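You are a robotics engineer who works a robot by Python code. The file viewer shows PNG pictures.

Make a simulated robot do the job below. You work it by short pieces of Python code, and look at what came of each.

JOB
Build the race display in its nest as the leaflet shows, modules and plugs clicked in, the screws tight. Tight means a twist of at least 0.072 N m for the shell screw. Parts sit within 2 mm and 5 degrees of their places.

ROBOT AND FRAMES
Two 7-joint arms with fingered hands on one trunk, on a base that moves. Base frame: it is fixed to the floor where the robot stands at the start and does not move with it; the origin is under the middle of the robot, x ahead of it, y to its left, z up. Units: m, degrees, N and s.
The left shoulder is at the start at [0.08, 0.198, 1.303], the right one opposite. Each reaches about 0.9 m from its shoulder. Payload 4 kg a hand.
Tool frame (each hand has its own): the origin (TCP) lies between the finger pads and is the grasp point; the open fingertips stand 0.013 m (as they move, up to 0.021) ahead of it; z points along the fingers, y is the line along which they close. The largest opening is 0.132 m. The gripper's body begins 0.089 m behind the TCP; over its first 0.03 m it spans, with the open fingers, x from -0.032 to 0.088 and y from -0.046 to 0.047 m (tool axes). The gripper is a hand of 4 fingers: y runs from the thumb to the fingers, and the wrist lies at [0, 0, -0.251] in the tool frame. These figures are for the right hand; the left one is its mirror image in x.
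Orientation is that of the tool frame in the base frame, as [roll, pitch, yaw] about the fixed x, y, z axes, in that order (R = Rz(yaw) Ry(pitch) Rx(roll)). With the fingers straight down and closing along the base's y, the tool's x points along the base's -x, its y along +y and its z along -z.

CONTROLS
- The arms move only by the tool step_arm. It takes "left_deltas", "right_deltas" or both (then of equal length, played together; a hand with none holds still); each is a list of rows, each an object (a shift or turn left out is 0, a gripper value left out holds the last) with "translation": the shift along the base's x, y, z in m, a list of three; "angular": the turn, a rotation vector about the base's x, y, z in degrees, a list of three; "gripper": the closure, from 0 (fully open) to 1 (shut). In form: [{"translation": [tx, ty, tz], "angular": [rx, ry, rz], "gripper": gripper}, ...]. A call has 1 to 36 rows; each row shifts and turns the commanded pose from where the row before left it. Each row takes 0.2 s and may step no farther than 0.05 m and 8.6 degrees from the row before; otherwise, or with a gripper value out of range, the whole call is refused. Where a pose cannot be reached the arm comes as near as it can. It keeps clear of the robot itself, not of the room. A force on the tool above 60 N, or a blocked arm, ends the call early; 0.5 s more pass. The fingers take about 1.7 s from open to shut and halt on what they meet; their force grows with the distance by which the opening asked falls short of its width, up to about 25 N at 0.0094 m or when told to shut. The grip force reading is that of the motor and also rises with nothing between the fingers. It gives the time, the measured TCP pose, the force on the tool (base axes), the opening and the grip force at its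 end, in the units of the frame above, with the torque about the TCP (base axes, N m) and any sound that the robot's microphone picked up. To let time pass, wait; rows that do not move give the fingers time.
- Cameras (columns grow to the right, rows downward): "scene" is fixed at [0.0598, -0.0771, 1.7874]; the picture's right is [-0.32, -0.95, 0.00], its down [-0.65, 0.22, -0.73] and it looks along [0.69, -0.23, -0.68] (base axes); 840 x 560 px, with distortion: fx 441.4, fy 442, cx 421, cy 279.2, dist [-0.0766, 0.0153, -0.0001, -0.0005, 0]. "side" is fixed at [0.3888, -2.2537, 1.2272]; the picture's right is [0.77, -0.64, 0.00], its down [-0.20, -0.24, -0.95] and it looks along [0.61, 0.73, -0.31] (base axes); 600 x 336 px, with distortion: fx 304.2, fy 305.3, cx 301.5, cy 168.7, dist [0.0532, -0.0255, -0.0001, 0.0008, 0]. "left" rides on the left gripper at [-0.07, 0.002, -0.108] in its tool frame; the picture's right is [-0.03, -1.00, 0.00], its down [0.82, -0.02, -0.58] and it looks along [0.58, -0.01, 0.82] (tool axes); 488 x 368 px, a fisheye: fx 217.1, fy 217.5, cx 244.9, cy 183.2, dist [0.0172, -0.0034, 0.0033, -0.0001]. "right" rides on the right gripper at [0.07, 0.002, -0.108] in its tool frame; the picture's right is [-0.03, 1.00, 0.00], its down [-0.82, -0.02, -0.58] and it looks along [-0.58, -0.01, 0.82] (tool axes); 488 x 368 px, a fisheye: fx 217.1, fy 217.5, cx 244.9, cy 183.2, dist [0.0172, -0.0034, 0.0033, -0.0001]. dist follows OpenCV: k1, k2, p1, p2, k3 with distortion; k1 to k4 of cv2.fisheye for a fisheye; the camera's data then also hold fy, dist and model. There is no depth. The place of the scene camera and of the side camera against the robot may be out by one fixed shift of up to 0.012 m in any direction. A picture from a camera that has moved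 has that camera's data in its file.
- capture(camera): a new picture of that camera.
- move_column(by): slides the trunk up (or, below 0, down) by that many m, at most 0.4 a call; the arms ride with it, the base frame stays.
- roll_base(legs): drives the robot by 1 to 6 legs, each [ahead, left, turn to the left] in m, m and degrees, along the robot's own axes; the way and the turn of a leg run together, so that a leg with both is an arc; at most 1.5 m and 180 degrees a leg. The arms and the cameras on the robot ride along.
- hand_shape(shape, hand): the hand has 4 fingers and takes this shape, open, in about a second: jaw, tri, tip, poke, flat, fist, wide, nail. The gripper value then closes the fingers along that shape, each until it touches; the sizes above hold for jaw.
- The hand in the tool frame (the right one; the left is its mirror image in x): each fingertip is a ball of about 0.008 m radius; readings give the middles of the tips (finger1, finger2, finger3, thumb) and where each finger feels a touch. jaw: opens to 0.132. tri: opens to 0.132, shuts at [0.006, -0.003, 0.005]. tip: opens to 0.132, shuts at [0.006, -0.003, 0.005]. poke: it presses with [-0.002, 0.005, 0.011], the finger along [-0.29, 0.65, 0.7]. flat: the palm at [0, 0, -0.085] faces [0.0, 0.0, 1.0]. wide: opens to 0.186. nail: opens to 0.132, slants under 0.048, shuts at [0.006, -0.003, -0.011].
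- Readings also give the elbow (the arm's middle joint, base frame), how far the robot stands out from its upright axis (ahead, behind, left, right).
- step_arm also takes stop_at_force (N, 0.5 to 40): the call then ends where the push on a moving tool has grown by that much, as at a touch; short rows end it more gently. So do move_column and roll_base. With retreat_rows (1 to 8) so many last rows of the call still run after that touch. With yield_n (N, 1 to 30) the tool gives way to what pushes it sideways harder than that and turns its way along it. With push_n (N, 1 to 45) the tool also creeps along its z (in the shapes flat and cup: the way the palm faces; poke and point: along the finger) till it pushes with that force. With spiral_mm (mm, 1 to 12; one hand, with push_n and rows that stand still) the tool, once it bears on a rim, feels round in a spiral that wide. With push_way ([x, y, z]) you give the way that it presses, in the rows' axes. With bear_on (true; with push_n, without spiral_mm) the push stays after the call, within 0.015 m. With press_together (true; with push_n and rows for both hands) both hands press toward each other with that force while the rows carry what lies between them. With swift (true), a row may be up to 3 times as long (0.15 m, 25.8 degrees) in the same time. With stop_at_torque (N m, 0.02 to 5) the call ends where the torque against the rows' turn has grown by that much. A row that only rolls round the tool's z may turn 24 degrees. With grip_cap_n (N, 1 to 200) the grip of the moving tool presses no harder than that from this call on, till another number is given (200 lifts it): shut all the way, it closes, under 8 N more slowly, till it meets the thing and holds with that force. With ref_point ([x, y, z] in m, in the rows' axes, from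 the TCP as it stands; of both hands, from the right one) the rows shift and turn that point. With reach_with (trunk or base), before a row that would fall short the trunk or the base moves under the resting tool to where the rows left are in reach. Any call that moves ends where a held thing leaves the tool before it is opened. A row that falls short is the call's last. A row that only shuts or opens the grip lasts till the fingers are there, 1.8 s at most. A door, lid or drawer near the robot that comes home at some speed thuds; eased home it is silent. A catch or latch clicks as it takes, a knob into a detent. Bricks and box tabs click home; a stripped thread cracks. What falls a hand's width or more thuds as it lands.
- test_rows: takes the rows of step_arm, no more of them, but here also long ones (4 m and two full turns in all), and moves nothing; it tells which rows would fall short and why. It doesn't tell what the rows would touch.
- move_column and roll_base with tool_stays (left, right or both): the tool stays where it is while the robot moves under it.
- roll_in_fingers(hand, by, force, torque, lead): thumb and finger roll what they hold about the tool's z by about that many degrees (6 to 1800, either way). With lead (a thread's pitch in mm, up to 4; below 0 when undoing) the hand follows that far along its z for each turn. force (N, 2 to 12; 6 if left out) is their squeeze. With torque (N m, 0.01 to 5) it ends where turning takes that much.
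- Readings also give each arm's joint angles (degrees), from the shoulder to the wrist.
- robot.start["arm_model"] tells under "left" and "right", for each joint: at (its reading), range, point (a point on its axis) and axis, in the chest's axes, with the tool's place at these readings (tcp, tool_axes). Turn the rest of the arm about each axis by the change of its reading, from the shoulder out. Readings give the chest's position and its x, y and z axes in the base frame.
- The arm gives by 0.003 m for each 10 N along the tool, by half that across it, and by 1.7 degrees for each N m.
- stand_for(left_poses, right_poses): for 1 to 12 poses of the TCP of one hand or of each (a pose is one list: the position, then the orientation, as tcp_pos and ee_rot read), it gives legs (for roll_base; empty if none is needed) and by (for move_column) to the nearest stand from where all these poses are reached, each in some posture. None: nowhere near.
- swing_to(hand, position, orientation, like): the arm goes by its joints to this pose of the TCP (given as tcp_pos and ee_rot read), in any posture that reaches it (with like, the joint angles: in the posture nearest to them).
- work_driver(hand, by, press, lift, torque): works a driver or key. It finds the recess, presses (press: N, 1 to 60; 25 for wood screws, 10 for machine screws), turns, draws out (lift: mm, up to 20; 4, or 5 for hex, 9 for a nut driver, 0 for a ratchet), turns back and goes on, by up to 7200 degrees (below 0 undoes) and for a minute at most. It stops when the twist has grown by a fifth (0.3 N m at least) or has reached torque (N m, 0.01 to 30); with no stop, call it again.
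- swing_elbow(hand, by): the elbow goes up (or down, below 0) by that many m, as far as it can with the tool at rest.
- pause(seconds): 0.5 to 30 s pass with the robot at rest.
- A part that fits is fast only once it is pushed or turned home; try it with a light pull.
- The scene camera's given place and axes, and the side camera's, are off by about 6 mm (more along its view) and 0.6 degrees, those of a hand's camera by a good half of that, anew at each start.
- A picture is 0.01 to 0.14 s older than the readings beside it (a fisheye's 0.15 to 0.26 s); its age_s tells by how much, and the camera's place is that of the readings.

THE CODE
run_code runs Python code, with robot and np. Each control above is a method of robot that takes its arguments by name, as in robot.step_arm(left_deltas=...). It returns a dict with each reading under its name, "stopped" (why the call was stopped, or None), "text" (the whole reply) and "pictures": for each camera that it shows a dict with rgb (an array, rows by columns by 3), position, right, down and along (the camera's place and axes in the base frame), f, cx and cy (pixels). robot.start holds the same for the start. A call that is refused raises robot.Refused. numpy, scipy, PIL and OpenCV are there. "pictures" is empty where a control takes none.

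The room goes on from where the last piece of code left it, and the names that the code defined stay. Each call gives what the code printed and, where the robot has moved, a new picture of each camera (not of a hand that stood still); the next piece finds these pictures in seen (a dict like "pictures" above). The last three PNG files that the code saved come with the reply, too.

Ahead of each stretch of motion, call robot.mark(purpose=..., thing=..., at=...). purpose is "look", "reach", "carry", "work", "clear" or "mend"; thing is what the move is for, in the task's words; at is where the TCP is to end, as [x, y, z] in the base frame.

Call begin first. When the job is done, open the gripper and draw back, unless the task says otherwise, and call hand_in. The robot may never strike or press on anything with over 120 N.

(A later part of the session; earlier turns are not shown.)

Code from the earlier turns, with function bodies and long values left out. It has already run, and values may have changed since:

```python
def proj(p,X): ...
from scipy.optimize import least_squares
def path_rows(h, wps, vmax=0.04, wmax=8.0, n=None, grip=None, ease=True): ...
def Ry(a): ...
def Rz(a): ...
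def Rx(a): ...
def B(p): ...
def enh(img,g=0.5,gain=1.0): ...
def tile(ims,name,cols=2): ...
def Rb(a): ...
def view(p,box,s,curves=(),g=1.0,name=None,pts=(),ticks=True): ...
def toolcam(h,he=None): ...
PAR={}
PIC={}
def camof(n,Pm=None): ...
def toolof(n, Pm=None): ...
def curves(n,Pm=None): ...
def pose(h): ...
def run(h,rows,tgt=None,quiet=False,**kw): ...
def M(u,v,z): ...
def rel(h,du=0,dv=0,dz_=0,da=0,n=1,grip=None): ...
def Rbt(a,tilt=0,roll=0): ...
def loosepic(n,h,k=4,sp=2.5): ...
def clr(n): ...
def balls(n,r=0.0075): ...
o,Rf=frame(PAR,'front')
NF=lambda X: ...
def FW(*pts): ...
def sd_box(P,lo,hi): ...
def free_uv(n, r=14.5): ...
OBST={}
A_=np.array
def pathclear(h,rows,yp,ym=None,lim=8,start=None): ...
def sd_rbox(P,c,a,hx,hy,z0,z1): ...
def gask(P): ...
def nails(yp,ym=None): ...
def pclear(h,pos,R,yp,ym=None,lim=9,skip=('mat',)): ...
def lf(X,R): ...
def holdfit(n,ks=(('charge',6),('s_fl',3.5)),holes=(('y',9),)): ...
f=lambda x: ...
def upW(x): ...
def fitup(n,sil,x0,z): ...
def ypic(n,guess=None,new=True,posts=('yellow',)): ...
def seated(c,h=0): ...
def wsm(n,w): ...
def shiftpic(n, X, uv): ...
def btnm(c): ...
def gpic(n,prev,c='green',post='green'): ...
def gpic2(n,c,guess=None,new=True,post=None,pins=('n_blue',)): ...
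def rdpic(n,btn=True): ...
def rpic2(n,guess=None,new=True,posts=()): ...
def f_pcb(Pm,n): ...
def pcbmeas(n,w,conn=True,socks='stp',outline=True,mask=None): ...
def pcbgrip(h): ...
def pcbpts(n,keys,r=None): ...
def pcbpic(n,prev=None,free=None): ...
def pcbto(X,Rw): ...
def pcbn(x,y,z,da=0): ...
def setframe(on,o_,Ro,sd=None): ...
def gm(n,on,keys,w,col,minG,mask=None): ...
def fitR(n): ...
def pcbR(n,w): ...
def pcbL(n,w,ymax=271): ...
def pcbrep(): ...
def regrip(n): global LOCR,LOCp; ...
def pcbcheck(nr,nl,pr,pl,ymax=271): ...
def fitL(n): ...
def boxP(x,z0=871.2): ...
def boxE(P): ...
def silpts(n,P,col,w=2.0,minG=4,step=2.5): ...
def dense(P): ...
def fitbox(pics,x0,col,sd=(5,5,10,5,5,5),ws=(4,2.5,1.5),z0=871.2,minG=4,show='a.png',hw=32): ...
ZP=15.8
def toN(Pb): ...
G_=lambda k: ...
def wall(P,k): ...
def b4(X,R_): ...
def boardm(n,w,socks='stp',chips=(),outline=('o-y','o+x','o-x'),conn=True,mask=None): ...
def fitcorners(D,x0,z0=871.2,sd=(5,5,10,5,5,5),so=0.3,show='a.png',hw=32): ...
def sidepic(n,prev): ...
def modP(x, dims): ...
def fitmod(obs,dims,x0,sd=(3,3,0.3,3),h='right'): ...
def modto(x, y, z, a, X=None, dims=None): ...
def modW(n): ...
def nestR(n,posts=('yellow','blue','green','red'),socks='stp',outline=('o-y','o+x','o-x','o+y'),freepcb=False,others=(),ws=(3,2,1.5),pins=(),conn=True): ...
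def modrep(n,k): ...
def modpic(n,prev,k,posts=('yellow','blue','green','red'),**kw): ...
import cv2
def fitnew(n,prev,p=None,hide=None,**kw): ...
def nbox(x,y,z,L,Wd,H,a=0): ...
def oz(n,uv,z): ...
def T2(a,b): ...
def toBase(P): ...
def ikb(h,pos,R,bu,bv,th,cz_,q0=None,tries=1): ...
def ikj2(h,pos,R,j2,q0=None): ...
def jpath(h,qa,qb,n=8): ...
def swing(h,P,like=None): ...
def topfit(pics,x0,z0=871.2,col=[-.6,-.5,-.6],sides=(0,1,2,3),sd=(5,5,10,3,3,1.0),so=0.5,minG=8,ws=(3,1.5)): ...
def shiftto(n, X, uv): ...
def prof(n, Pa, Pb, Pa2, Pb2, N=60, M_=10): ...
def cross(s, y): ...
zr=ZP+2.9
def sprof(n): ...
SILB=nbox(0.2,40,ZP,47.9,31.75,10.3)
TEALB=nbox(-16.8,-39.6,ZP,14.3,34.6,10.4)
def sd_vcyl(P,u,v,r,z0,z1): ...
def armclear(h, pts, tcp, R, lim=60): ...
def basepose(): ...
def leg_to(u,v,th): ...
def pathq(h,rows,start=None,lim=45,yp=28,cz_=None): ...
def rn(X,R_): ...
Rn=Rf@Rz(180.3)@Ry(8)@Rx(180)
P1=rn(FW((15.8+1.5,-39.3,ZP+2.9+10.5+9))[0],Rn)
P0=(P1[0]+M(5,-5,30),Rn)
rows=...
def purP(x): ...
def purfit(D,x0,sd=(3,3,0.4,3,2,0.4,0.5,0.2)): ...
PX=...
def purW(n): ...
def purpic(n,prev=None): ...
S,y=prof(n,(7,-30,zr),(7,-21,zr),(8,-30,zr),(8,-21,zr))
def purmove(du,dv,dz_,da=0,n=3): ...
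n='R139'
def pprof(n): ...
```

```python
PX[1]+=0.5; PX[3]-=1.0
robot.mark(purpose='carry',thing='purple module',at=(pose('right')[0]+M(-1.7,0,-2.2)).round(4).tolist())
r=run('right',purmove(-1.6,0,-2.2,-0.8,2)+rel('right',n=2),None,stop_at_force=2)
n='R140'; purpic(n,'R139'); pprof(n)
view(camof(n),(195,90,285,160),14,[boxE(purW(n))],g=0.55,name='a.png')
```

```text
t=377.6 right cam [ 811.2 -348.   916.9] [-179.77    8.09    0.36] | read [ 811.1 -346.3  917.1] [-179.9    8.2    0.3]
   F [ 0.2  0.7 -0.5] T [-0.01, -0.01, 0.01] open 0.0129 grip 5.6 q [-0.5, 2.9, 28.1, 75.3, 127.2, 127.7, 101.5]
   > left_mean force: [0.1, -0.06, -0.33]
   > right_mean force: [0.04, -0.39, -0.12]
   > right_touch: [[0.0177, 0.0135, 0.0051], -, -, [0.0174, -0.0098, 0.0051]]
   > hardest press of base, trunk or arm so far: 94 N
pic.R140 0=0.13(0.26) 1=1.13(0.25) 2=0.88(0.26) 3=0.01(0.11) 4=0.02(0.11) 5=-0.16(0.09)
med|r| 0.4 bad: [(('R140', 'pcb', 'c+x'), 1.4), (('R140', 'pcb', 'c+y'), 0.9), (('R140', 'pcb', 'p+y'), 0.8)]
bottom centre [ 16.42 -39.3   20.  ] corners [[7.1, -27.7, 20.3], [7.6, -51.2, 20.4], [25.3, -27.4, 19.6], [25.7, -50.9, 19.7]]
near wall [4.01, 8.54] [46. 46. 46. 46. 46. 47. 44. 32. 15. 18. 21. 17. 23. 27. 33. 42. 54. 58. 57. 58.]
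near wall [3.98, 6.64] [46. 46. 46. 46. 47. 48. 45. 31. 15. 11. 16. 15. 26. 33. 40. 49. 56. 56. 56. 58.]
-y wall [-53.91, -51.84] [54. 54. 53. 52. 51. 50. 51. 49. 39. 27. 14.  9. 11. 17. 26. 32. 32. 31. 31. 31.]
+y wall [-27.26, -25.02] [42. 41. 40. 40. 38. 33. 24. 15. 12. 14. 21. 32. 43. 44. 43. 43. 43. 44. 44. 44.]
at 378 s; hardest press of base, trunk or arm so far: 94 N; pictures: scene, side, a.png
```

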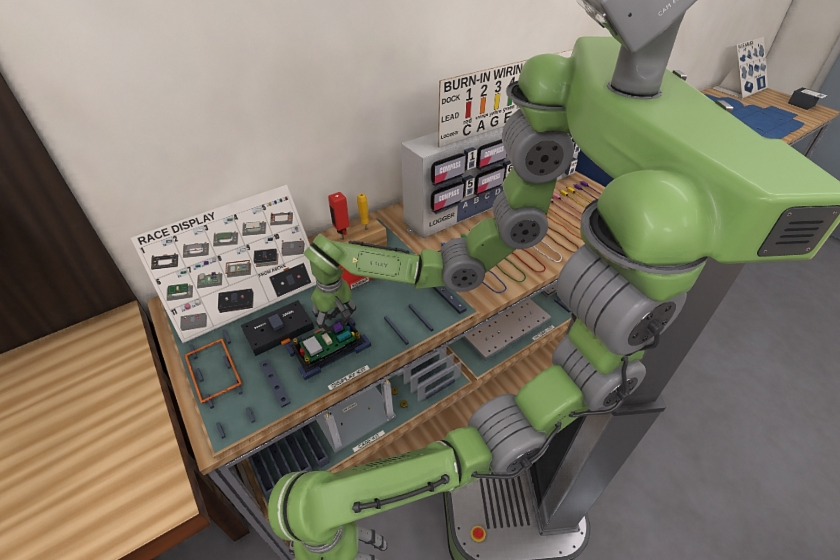

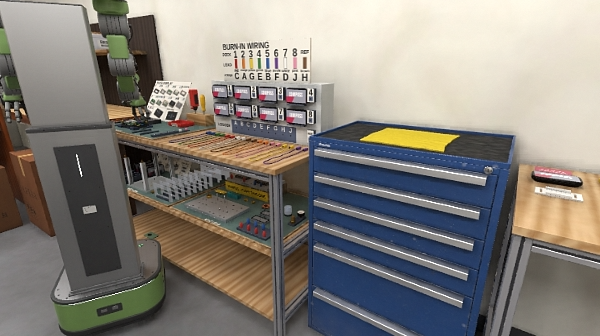

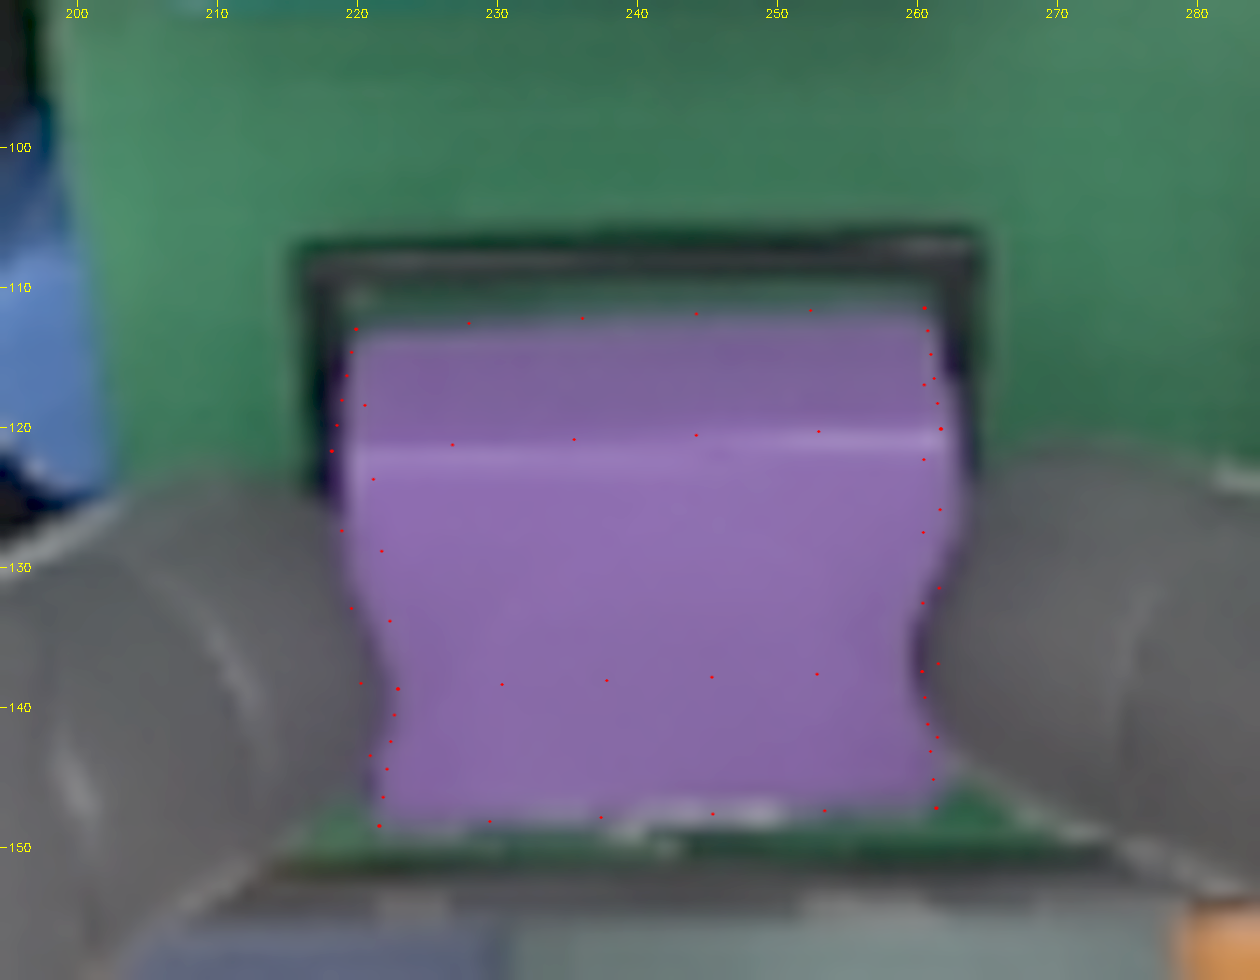

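```python
robot.mark(purpose='work',thing='purple module',at=(pose('right')[0]+M(0,0,-3.5)).round(4).tolist())
r=run('right',rel('right',0,-0.25,-5.5,n=5)+rel('right',n=2),None,stop_at_force=3)
n='R141'; purpic(n,'R140'); pprof(n)
view(camof(n),(195,90,285,160),14,[boxE(purW(n))],g=0.55,name='a.png')
```

```text
t=379.4 right cam [ 811.3 -348.1  914.1] [-179.79    8.15    0.29] | read [ 812.8 -346.8  912.6] [-179.9    8.2    0.3]
   F [-0.7  1.6 -1.5] T [0.01, 0.0, -0.02] open 0.0133 grip 4.9 q [-0.3, 3.0, 27.5, 75.2, 127.8, 126.8, 102.0]
   > right_touch: [[0.0192, 0.0143, 0.0049], -, -, [0.0179, -0.0107, 0.005]]
   > heard: snap
   > hardest press of base, trunk or arm so far: 94 N
   > stopped in row 6 (right hand): the force on the tool changed by as much as was asked; the commanded pose now lies on the row's line, as far along as the tool got
pic.R141 0=-0.05(0.25) 1=1.07(0.25) 2=0.49(0.25) 3=-0.00(0.11) 4=0.03(0.11) 5=-0.01(0.09)
med|r| 0.37 bad: [(('R141', 'front', 'pc_yellow'), 0.9), (('R141', 'pcb', 'c+y'), 0.7), (('R141', 'pcb', 'p+y'), 0.8), (('R141', 'pcb', 's-y'), -0.7)]
bottom centre [ 16.35 -39.25  16.77] corners [[7.0, -27.7, 17.0], [7.5, -51.2, 17.2], [25.2, -27.3, 16.4], [25.7, -50.8, 16.5]]
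near wall [3.7, 6.63] [50. 49. 48. 48. 48. 49. 43. 23. 12. 14. 15. 20. 35. 48. 52. 52. 53. 53. 55. 56.]
near wall [3.79, 6.64] [48. 48. 47. 46. 46. 47. 46. 23. 10. 10. 11. 17. 35. 51. 53. 53. 53. 54. 55. 56.]
-y wall [-54.15, -51.52] [53. 53. 54. 54. 53. 51. 51. 53. 43. 22. 14. 11.  9. 12. 25. 40. 46. 47. 47. 47.]
+y wall [-27.46, -25.02] [51. 52. 53. 52. 49. 39. 24. 13. 12. 12. 16. 30. 42. 41. 41. 42. 42. 43. 43. 43.]
at 379 s; hardest press of base, trunk or arm so far: 94 N; pictures: scene, right, side, a.png
```

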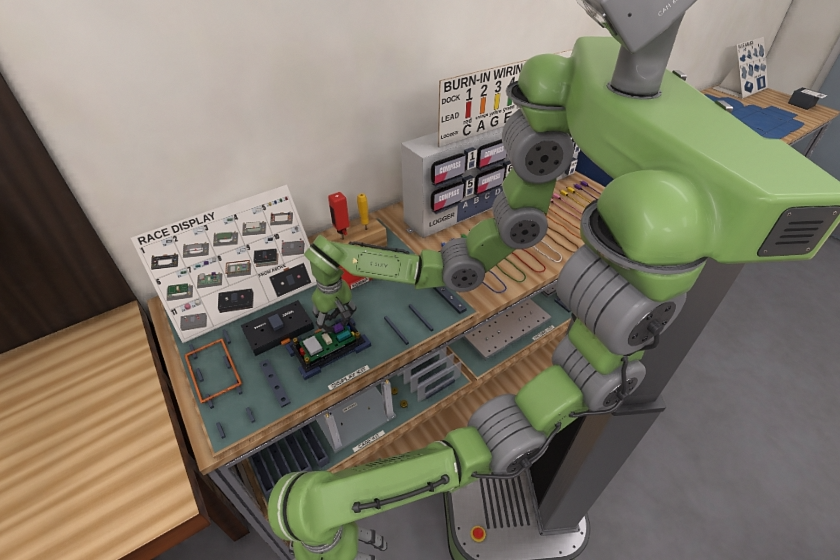

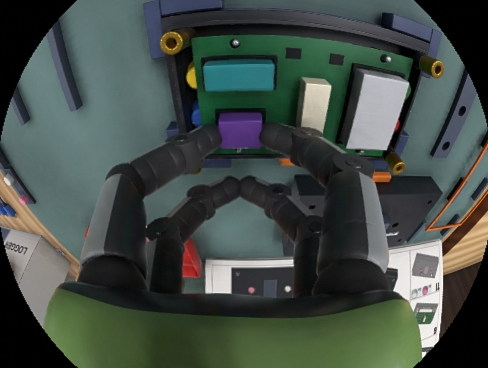

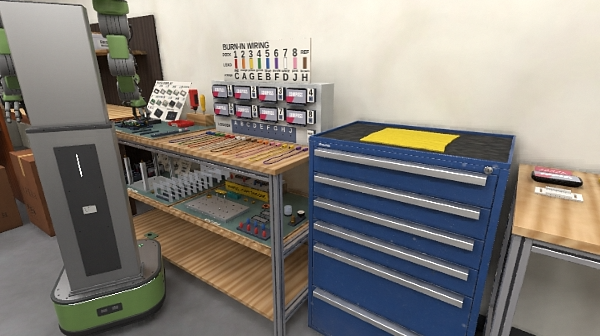

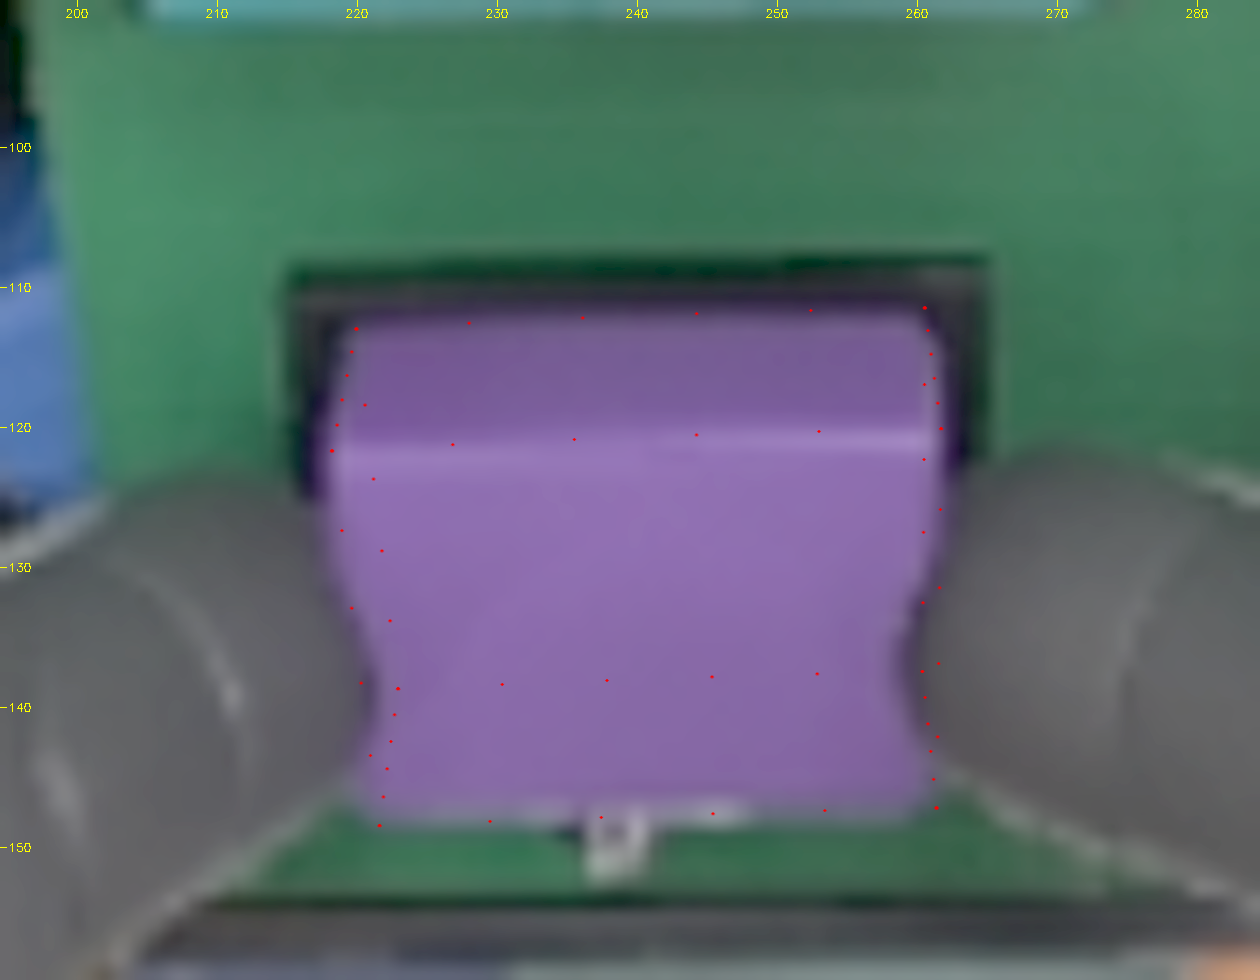

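```python
robot.mark(purpose='work',thing='purple module',at=(pose('right')[0]+M(0,0,2)).round(4).tolist())
r=run('right',rel('right',0,0,2.2,n=2)+rel('right',n=2),None,stop_at_force=2.5)
loosepic('R142','right',6,2.0)
tile([view(camof(n),(155,25,305,125),6,[],g=0.55) for n in ('R141','R142')],'a.png',2)
```

```text
t=380.4 right cam [ 812.3 -348.9  914.9] [-179.72    8.19    0.27] | read [ 812.3 -348.2  914.7] [-179.9    8.2    0.3]
   F [-0.5 -0.2 -0.4] T [0.02, -0.02, 0.01] open 0.0133 grip 4.4 q [-0.3, 3.0, 27.7, 75.2, 127.5, 127.1, 101.7]
   > left_mean force: [-0.1, 0.53, 0.3]
   > right_mean force: [-0.52, -0.06, -0.42]
   > right_touch: [[0.018, 0.0145, 0.0059], -, -, [0.018, -0.0104, 0.0041]]
   > hardest press of base, trunk or arm so far: 94 N
at 380 s; hardest press of base, trunk or arm so far: 94 N; pictures: scene, side, a.png
```

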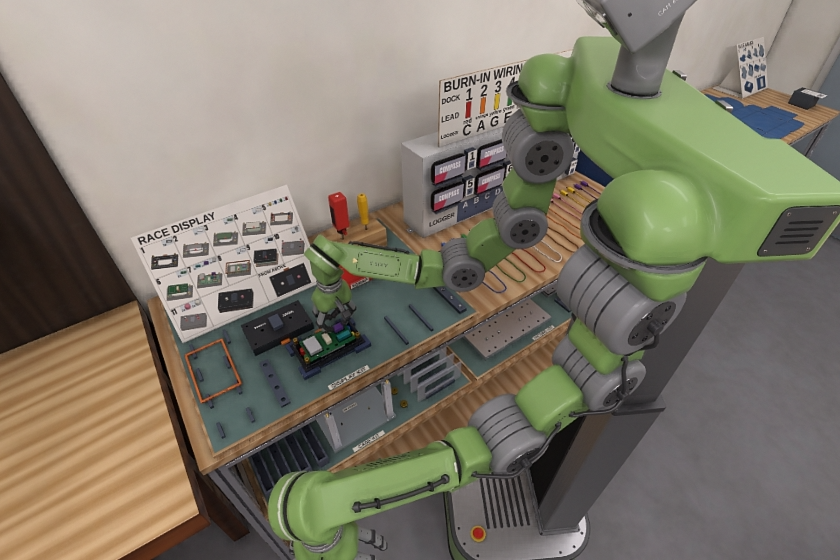

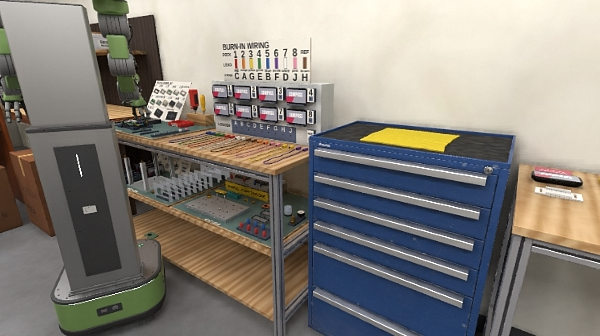

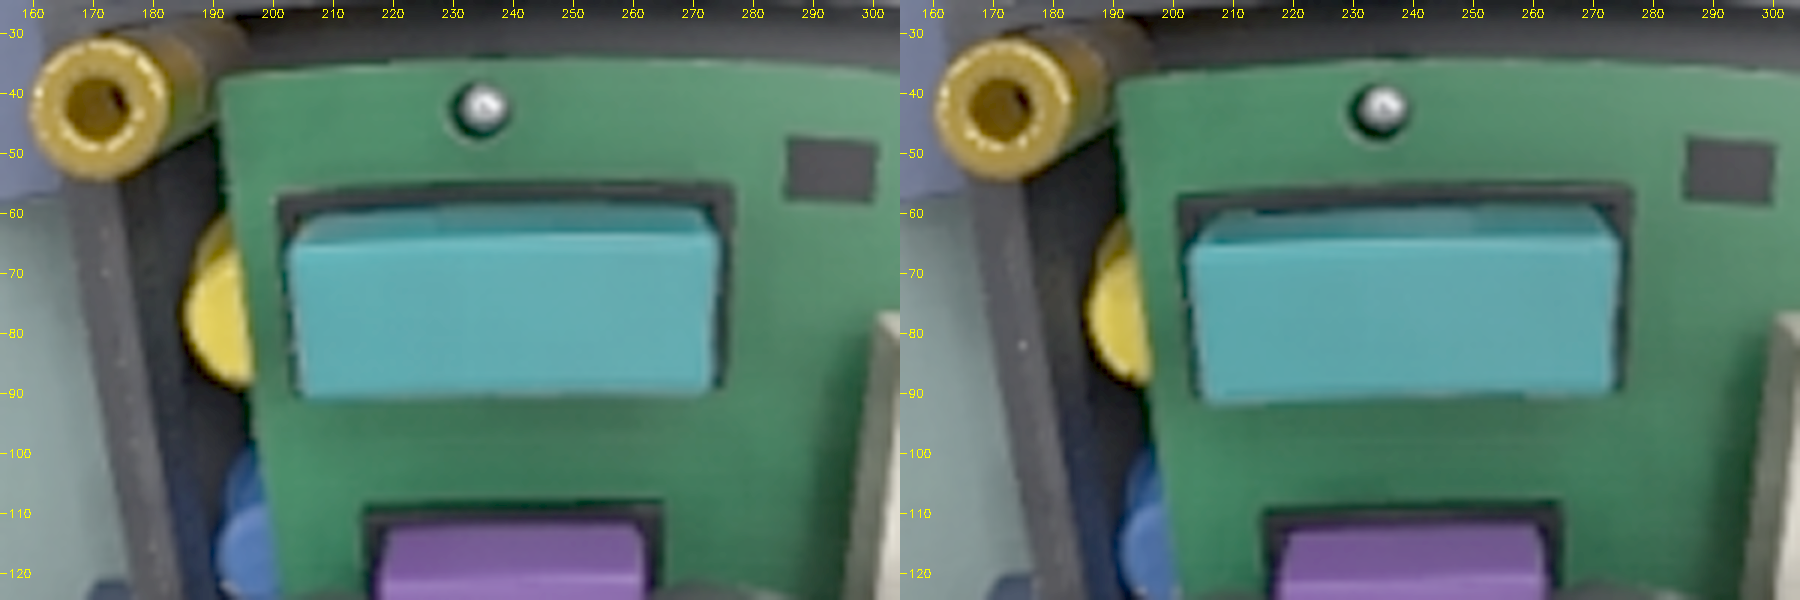

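```python
robot.mark(purpose='clear',thing='purple module',at=(pose('right')[0]+M(0,0,35)).round(4).tolist())
r=run('right',rel('right',0,0,-1.6,n=1)+rel('right',n=1)+rel('right',n=1,grip=0.80)+rel('right',0,0,4,n=1)+rel('right',0,0,8,n=1)+rel('right',0,0,14,n=1,grip=0.6)+rel('right',0,0,14,n=1,grip=0.4)+rel('right',0,0,7,n=1,grip=0.3)+rel('right',n=2),None)
PURB=nbox(16.3,-39.5,ZP+0.7,18.2,23.5,10.3); OBST['purple']=lambda Pb: sd_box(toN(Pb),A_([7,-51.5,ZP]),A_([25.5,-27.5,ZP+11]))
fitnew('R143','R141',hide=[SILB,TEALB,PURB],posts=('yellow','green','red','blue'),socks='stp',outline=('o-x','o+x','o-y'),conn=True)
view(camof('R143'),(150,0,420,170),6,[],g=0.5,name='a.png')
```

```text
t=383.7 right cam [ 812.5 -347.7  959.9] [-179.83    8.13    0.28] | read [ 812.4 -347.3  960.1] [-179.9    8.2    0.3]
   F [-1.  -0.   0.2] T [0.02, -0.01, 0.02] open 0.0912 grip 0.1 q [-0.3, 1.7, 34.9, 75.6, 120.1, 137.9, 93.6]
   > left_mean force: [-0.06, -0.17, 0.23]
   > right_mean force: [-0.2, 0.26, -0.01]
   > hardest press of base, trunk or arm so far: 94 N
pic.R143 0=0.70(0.33) 1=-0.92(0.33) 2=0.93(0.27) 3=-0.02(0.11) 4=0.05(0.11) 5=0.05(0.08)
med|r| 0.36 bad: [(('R143', 'pcb', 't-x'), 0.7), (('R143', 'pcb', 'p-x'), 0.6), (('R143', 'pcb', 'p+x'), -0.8)]
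tcp nest [ 36.6 -42.6  79.2] [-179.78    8.08    0.28]
at 384 s; hardest press of base, trunk or arm so far: 94 N; pictures: scene, right, side, a.png
```

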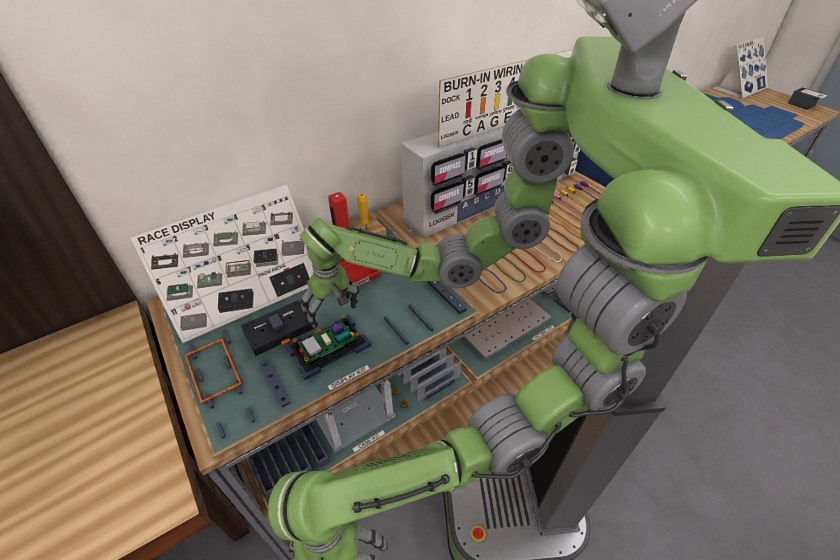

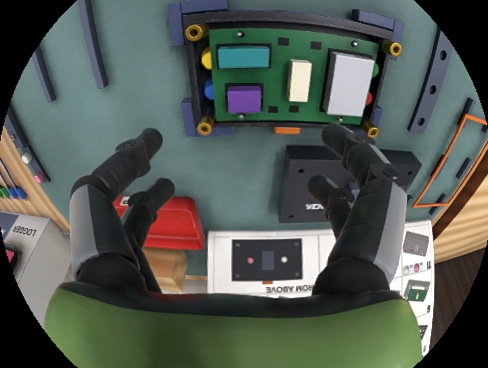

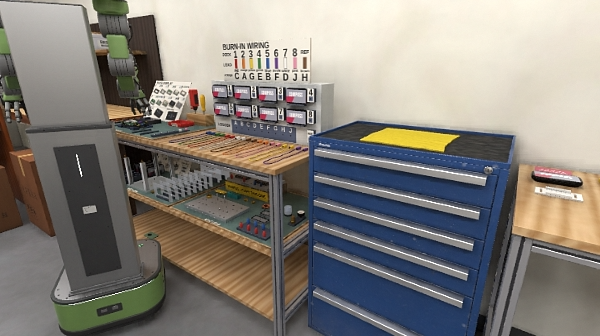

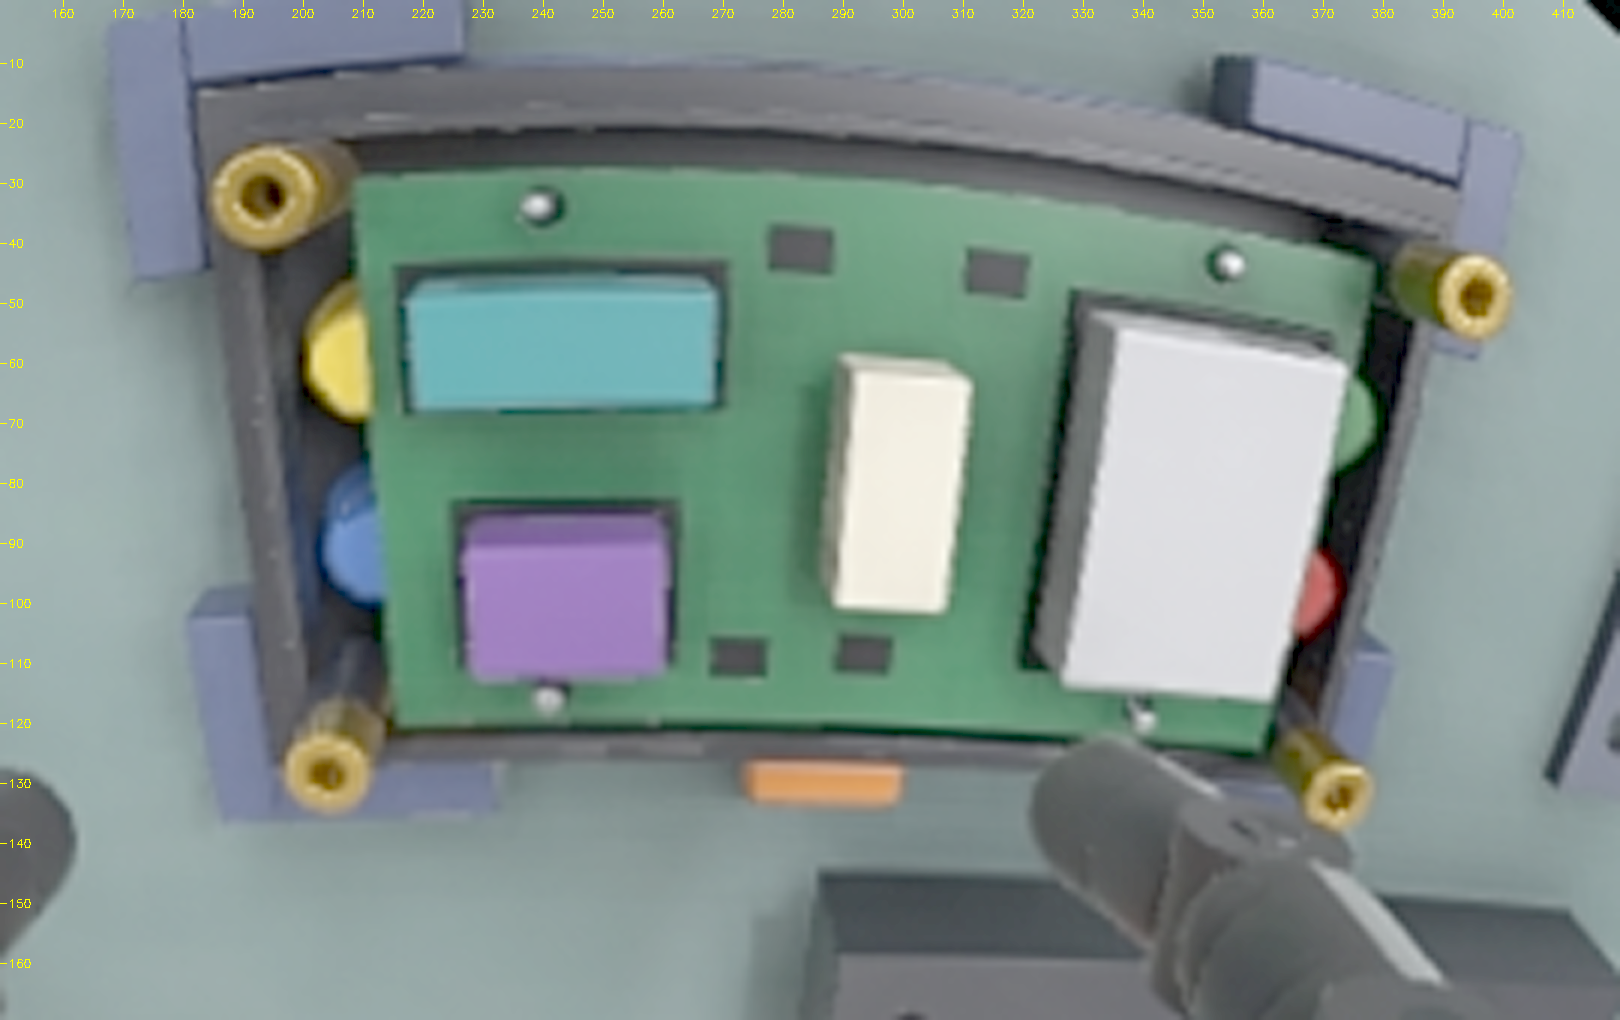

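```python
sc=robot.capture(camera='scene')['pictures']['scene']
# find pictures that see the leaflet best
def leafP(s,t): # s across (v), t up the sheet
    return M(1015+t*134/260,s,871+t)
best=[]
for n in PIC:
    try:
        q=camof(n); X=leafP(-200,130); d=X-q['position']; uv=proj(q,X)[0]
        if np.dot(d/np.linalg.norm(d),q['along'])>0.3 and 0<uv[0]<488 and 0<uv[1]<280: best.append((round(np.linalg.norm(d),3),n,uv.round().tolist()))
    except: pass
print(sorted(best)[:12])
scs=[robot.capture(camera='scene')['pictures']['scene']['rgb'] for i in range(8)]; sc=dict(sc); sc['rgb']=np.mean(scs,0).round().astype(np.uint8)
view(sc,(130,180,330,345),8,[],g=1.0,name='a.png')
view(sc,(170,290,390,420),8,[],g=0.7,name='b.png')
```

```text
[(np.float64(0.308), 'L3', [216.0, 194.0]), (np.float64(0.338), 'L42', [474.0, 251.0]), (np.float64(0.339), 'L38', [475.0, 251.0]), (np.float64(0.339), 'L39', [474.0, 251.0]), (np.float64(0.339), 'L40', [474.0, 251.0]), (np.float64(0.339), 'L41', [475.0, 251.0]), (np.float64(0.339), 'L43', [475.0, 251.0]), (np.float64(0.339), 'L44', [474.0, 251.0]), (np.float64(0.357), 'R87', [222.0, 273.0]), (np.float64(0.358), 'R88', [222.0, 279.0]), (np.float64(0.359), 'R15', [7.0, 280.0]), (np.float64(0.359), 'R89', [222.0, 278.0])]
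at 384 s; hardest press of base, trunk or arm so far: 94 N; pictures: a.png, b.png
```

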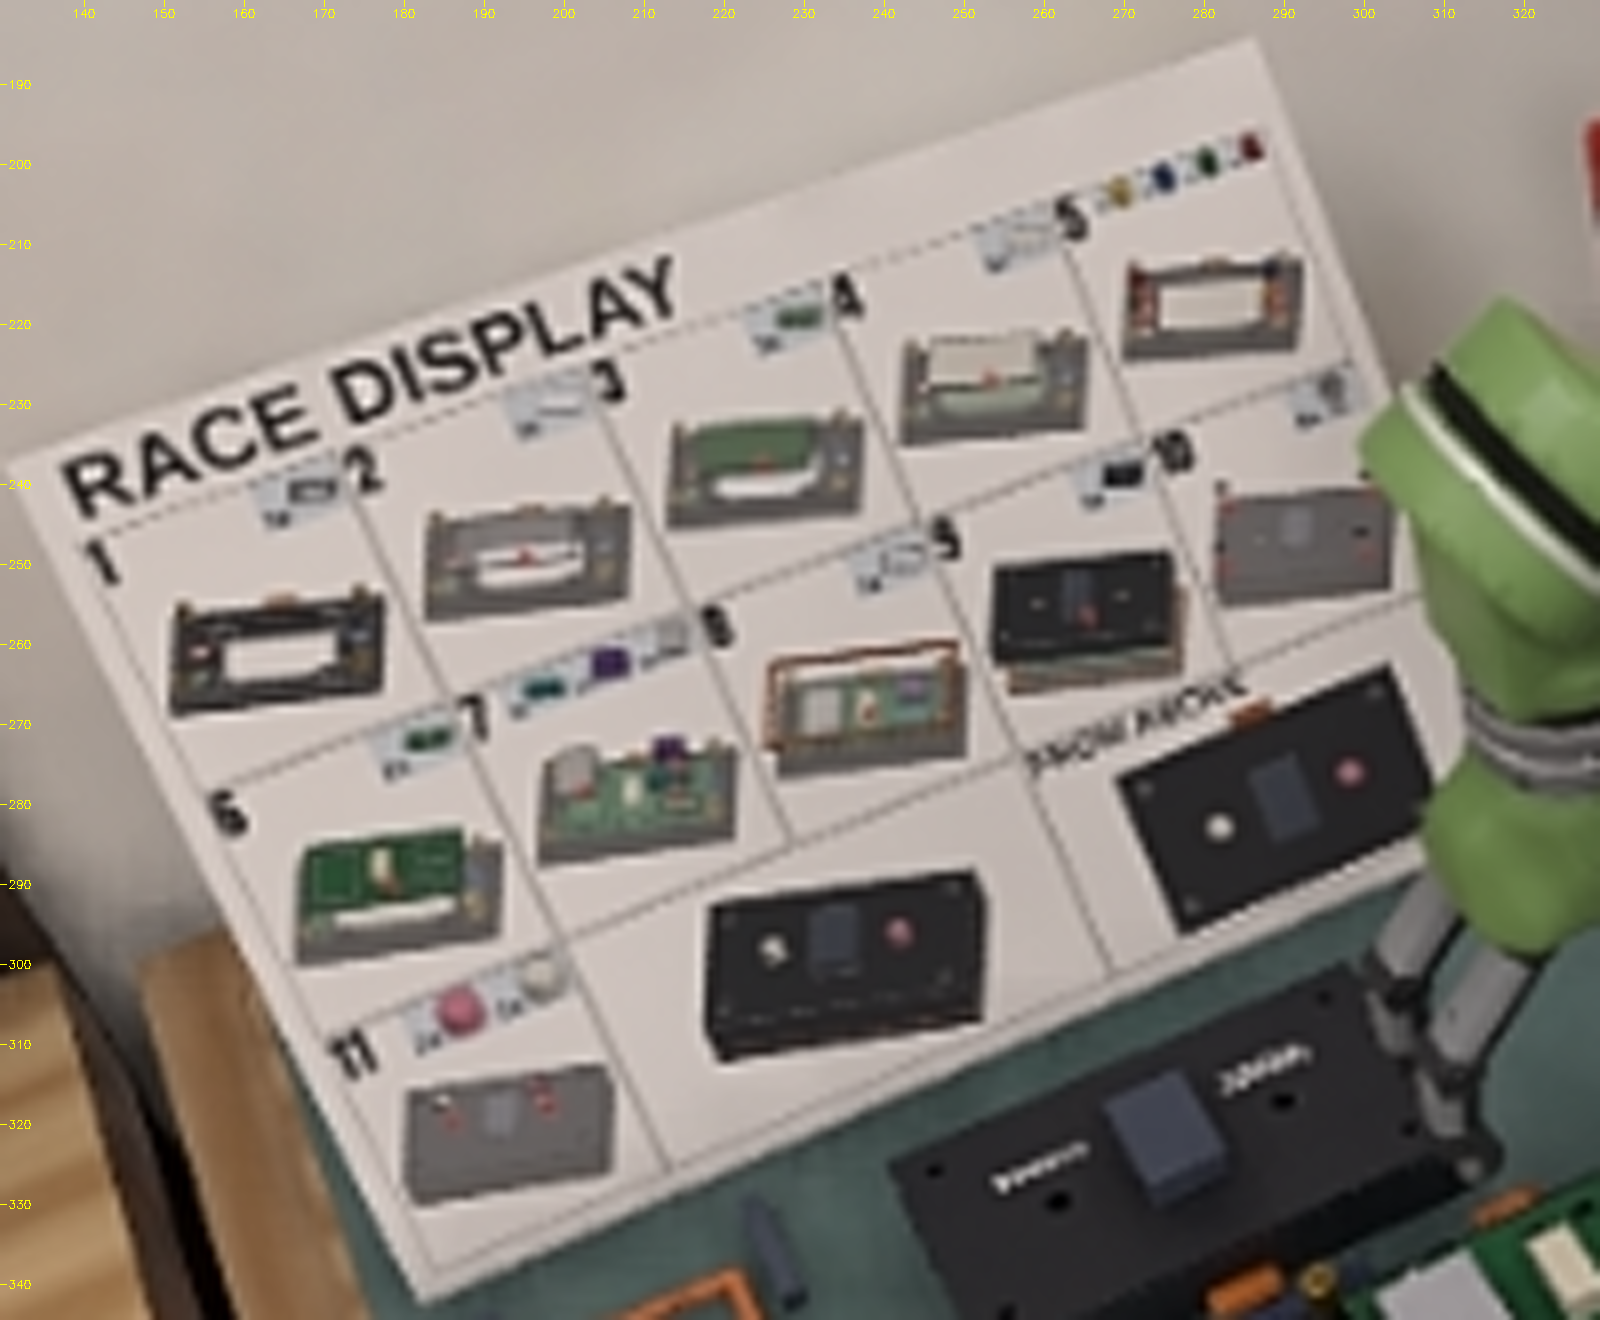

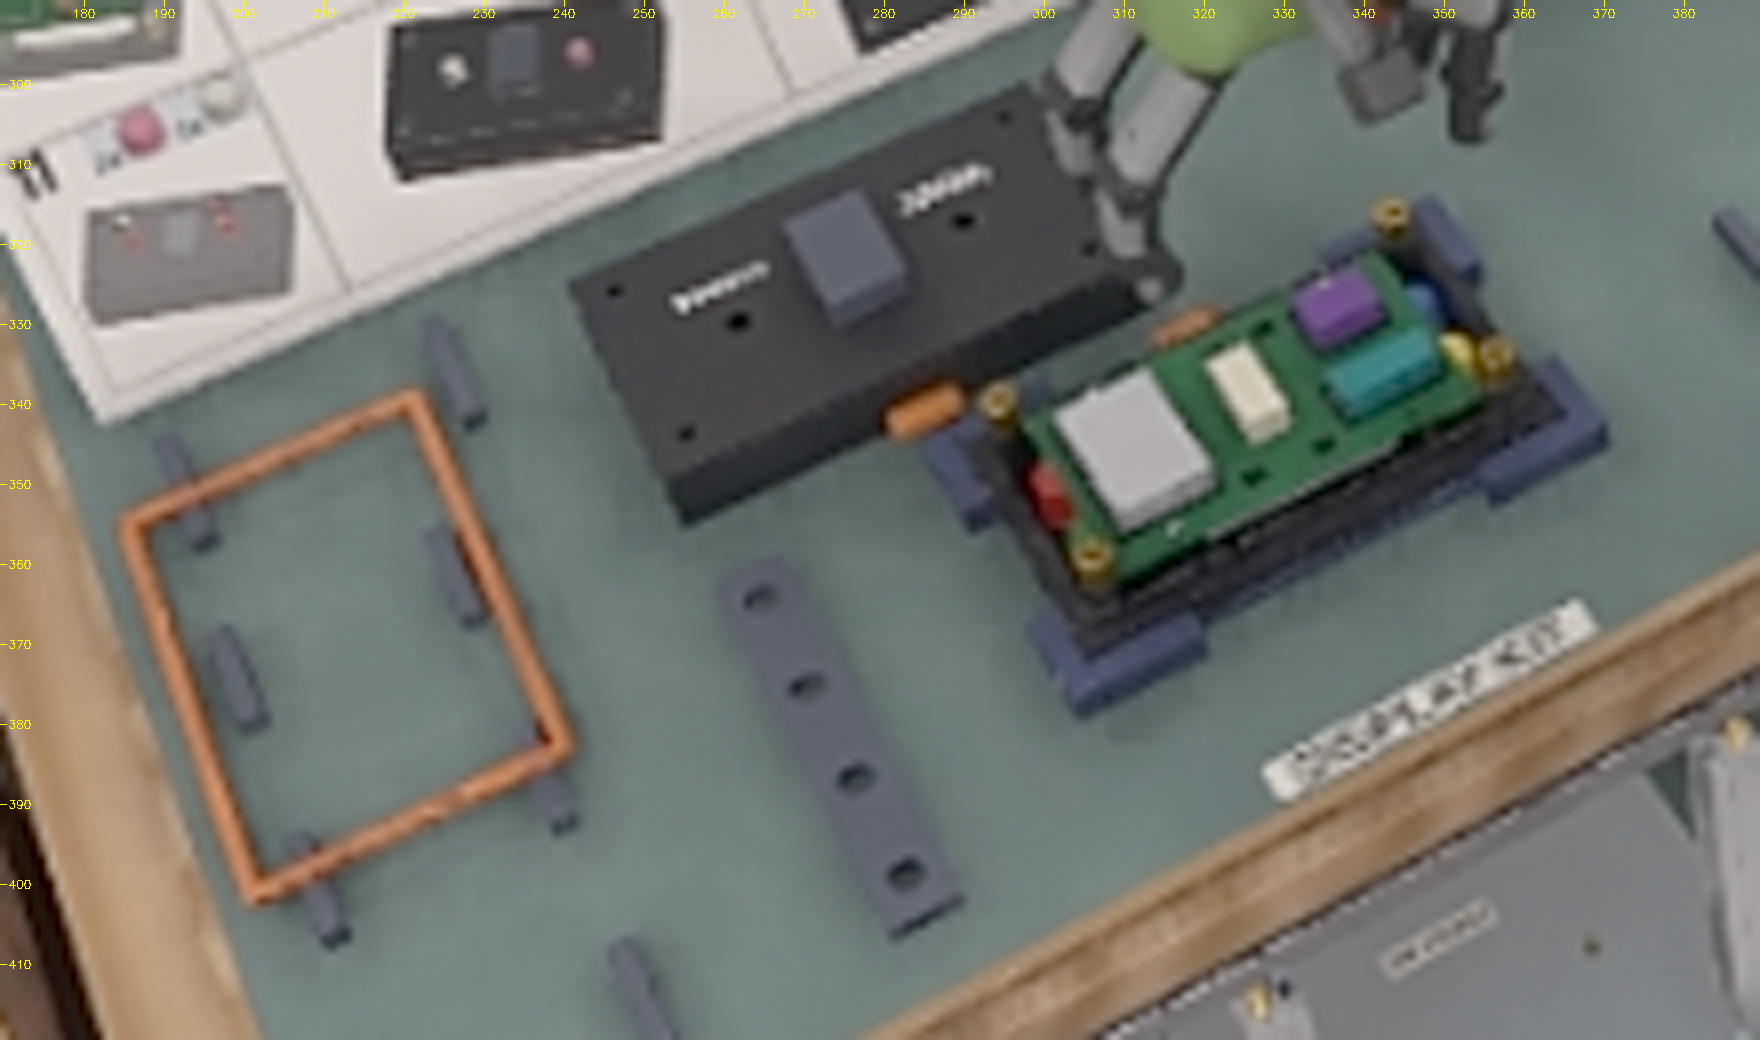

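```python
q=camof('L3'); uv=proj(q,leafP(-200,130))[0]
view(q,(130,120,310,280),8,[],g=1.0,name='a.png')
print([(n,np.round(B(camof(n)['position'])*1000).astype(int).tolist()) for n in PIC if n.startswith('L')])
ims=[cv2.resize(enh(PIC[n]['rgb'],0.7),None,fx=2,fy=2,interpolation=cv2.INTER_CUBIC) for n in ['L21','L23','L44','R87']]
tile(ims,'b.png')
```

```text
[('L2', [665, -161, 1197]), ('L3', [847, -163, 1196]), ('L4', [728, -145, 1004]), ('L5', [728, -146, 976]), ('L6', [733, -143, 969]), ('L7', [730, -144, 970]), ('L8', [729, -142, 966]), ('L9', [730, -144, 972]), ('L10', [730, -140, 983]), ('L11', [724, -175, 1024]), ('L12', [685, -143, 994]), ('L13', [685, -146, 983]), ('L14', [685, -145, 983]), ('L15', [684, -144, 995]), ('L16', [684, -144, 996]), ('L17', [769, -278, 1001]), ('L18', [768, -286, 1002]), ('L19', [770, -275, 991]), ('L20', [769, -279, 987]), ('L21', [718, -83, 1032]), ('L22', [718, -84, 1017]), ('L23', [716, -81, 1021]), ('L24', [716, -79, 1022]), ('L25', [743, -177, 1050]), ('L26', [747, -176, 1035]), ('L27', [744, -176, 1027]), ('L28', [746, -176, 1024]), ('L29', [746, -176, 1025]), ('L30', [745, -178, 1053]), ('L31', [727, -85, 1034]), ('L32', [725, -84, 1021]), ('L33', [723, -84, 1020]), ('L34', [822, -182, 1048]), ('L35', [821, -182, 1036]), ('L36', [821, -181, 1028]), ('L37', [820, -181, 1029]), ('L38', [792, -45, 1084]), ('L39', [792, -45, 1084]), ('L40', [792, -44, 1084]), ('L41', [792, -45, 1084]), ('L42', [793, -45, 1084]), ('L43', [793, -45, 1084]), ('L44', [793, -44, 1084])]
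at 384 s; hardest press of base, trunk or arm so far: 94 N; pictures: a.png, b.png
```

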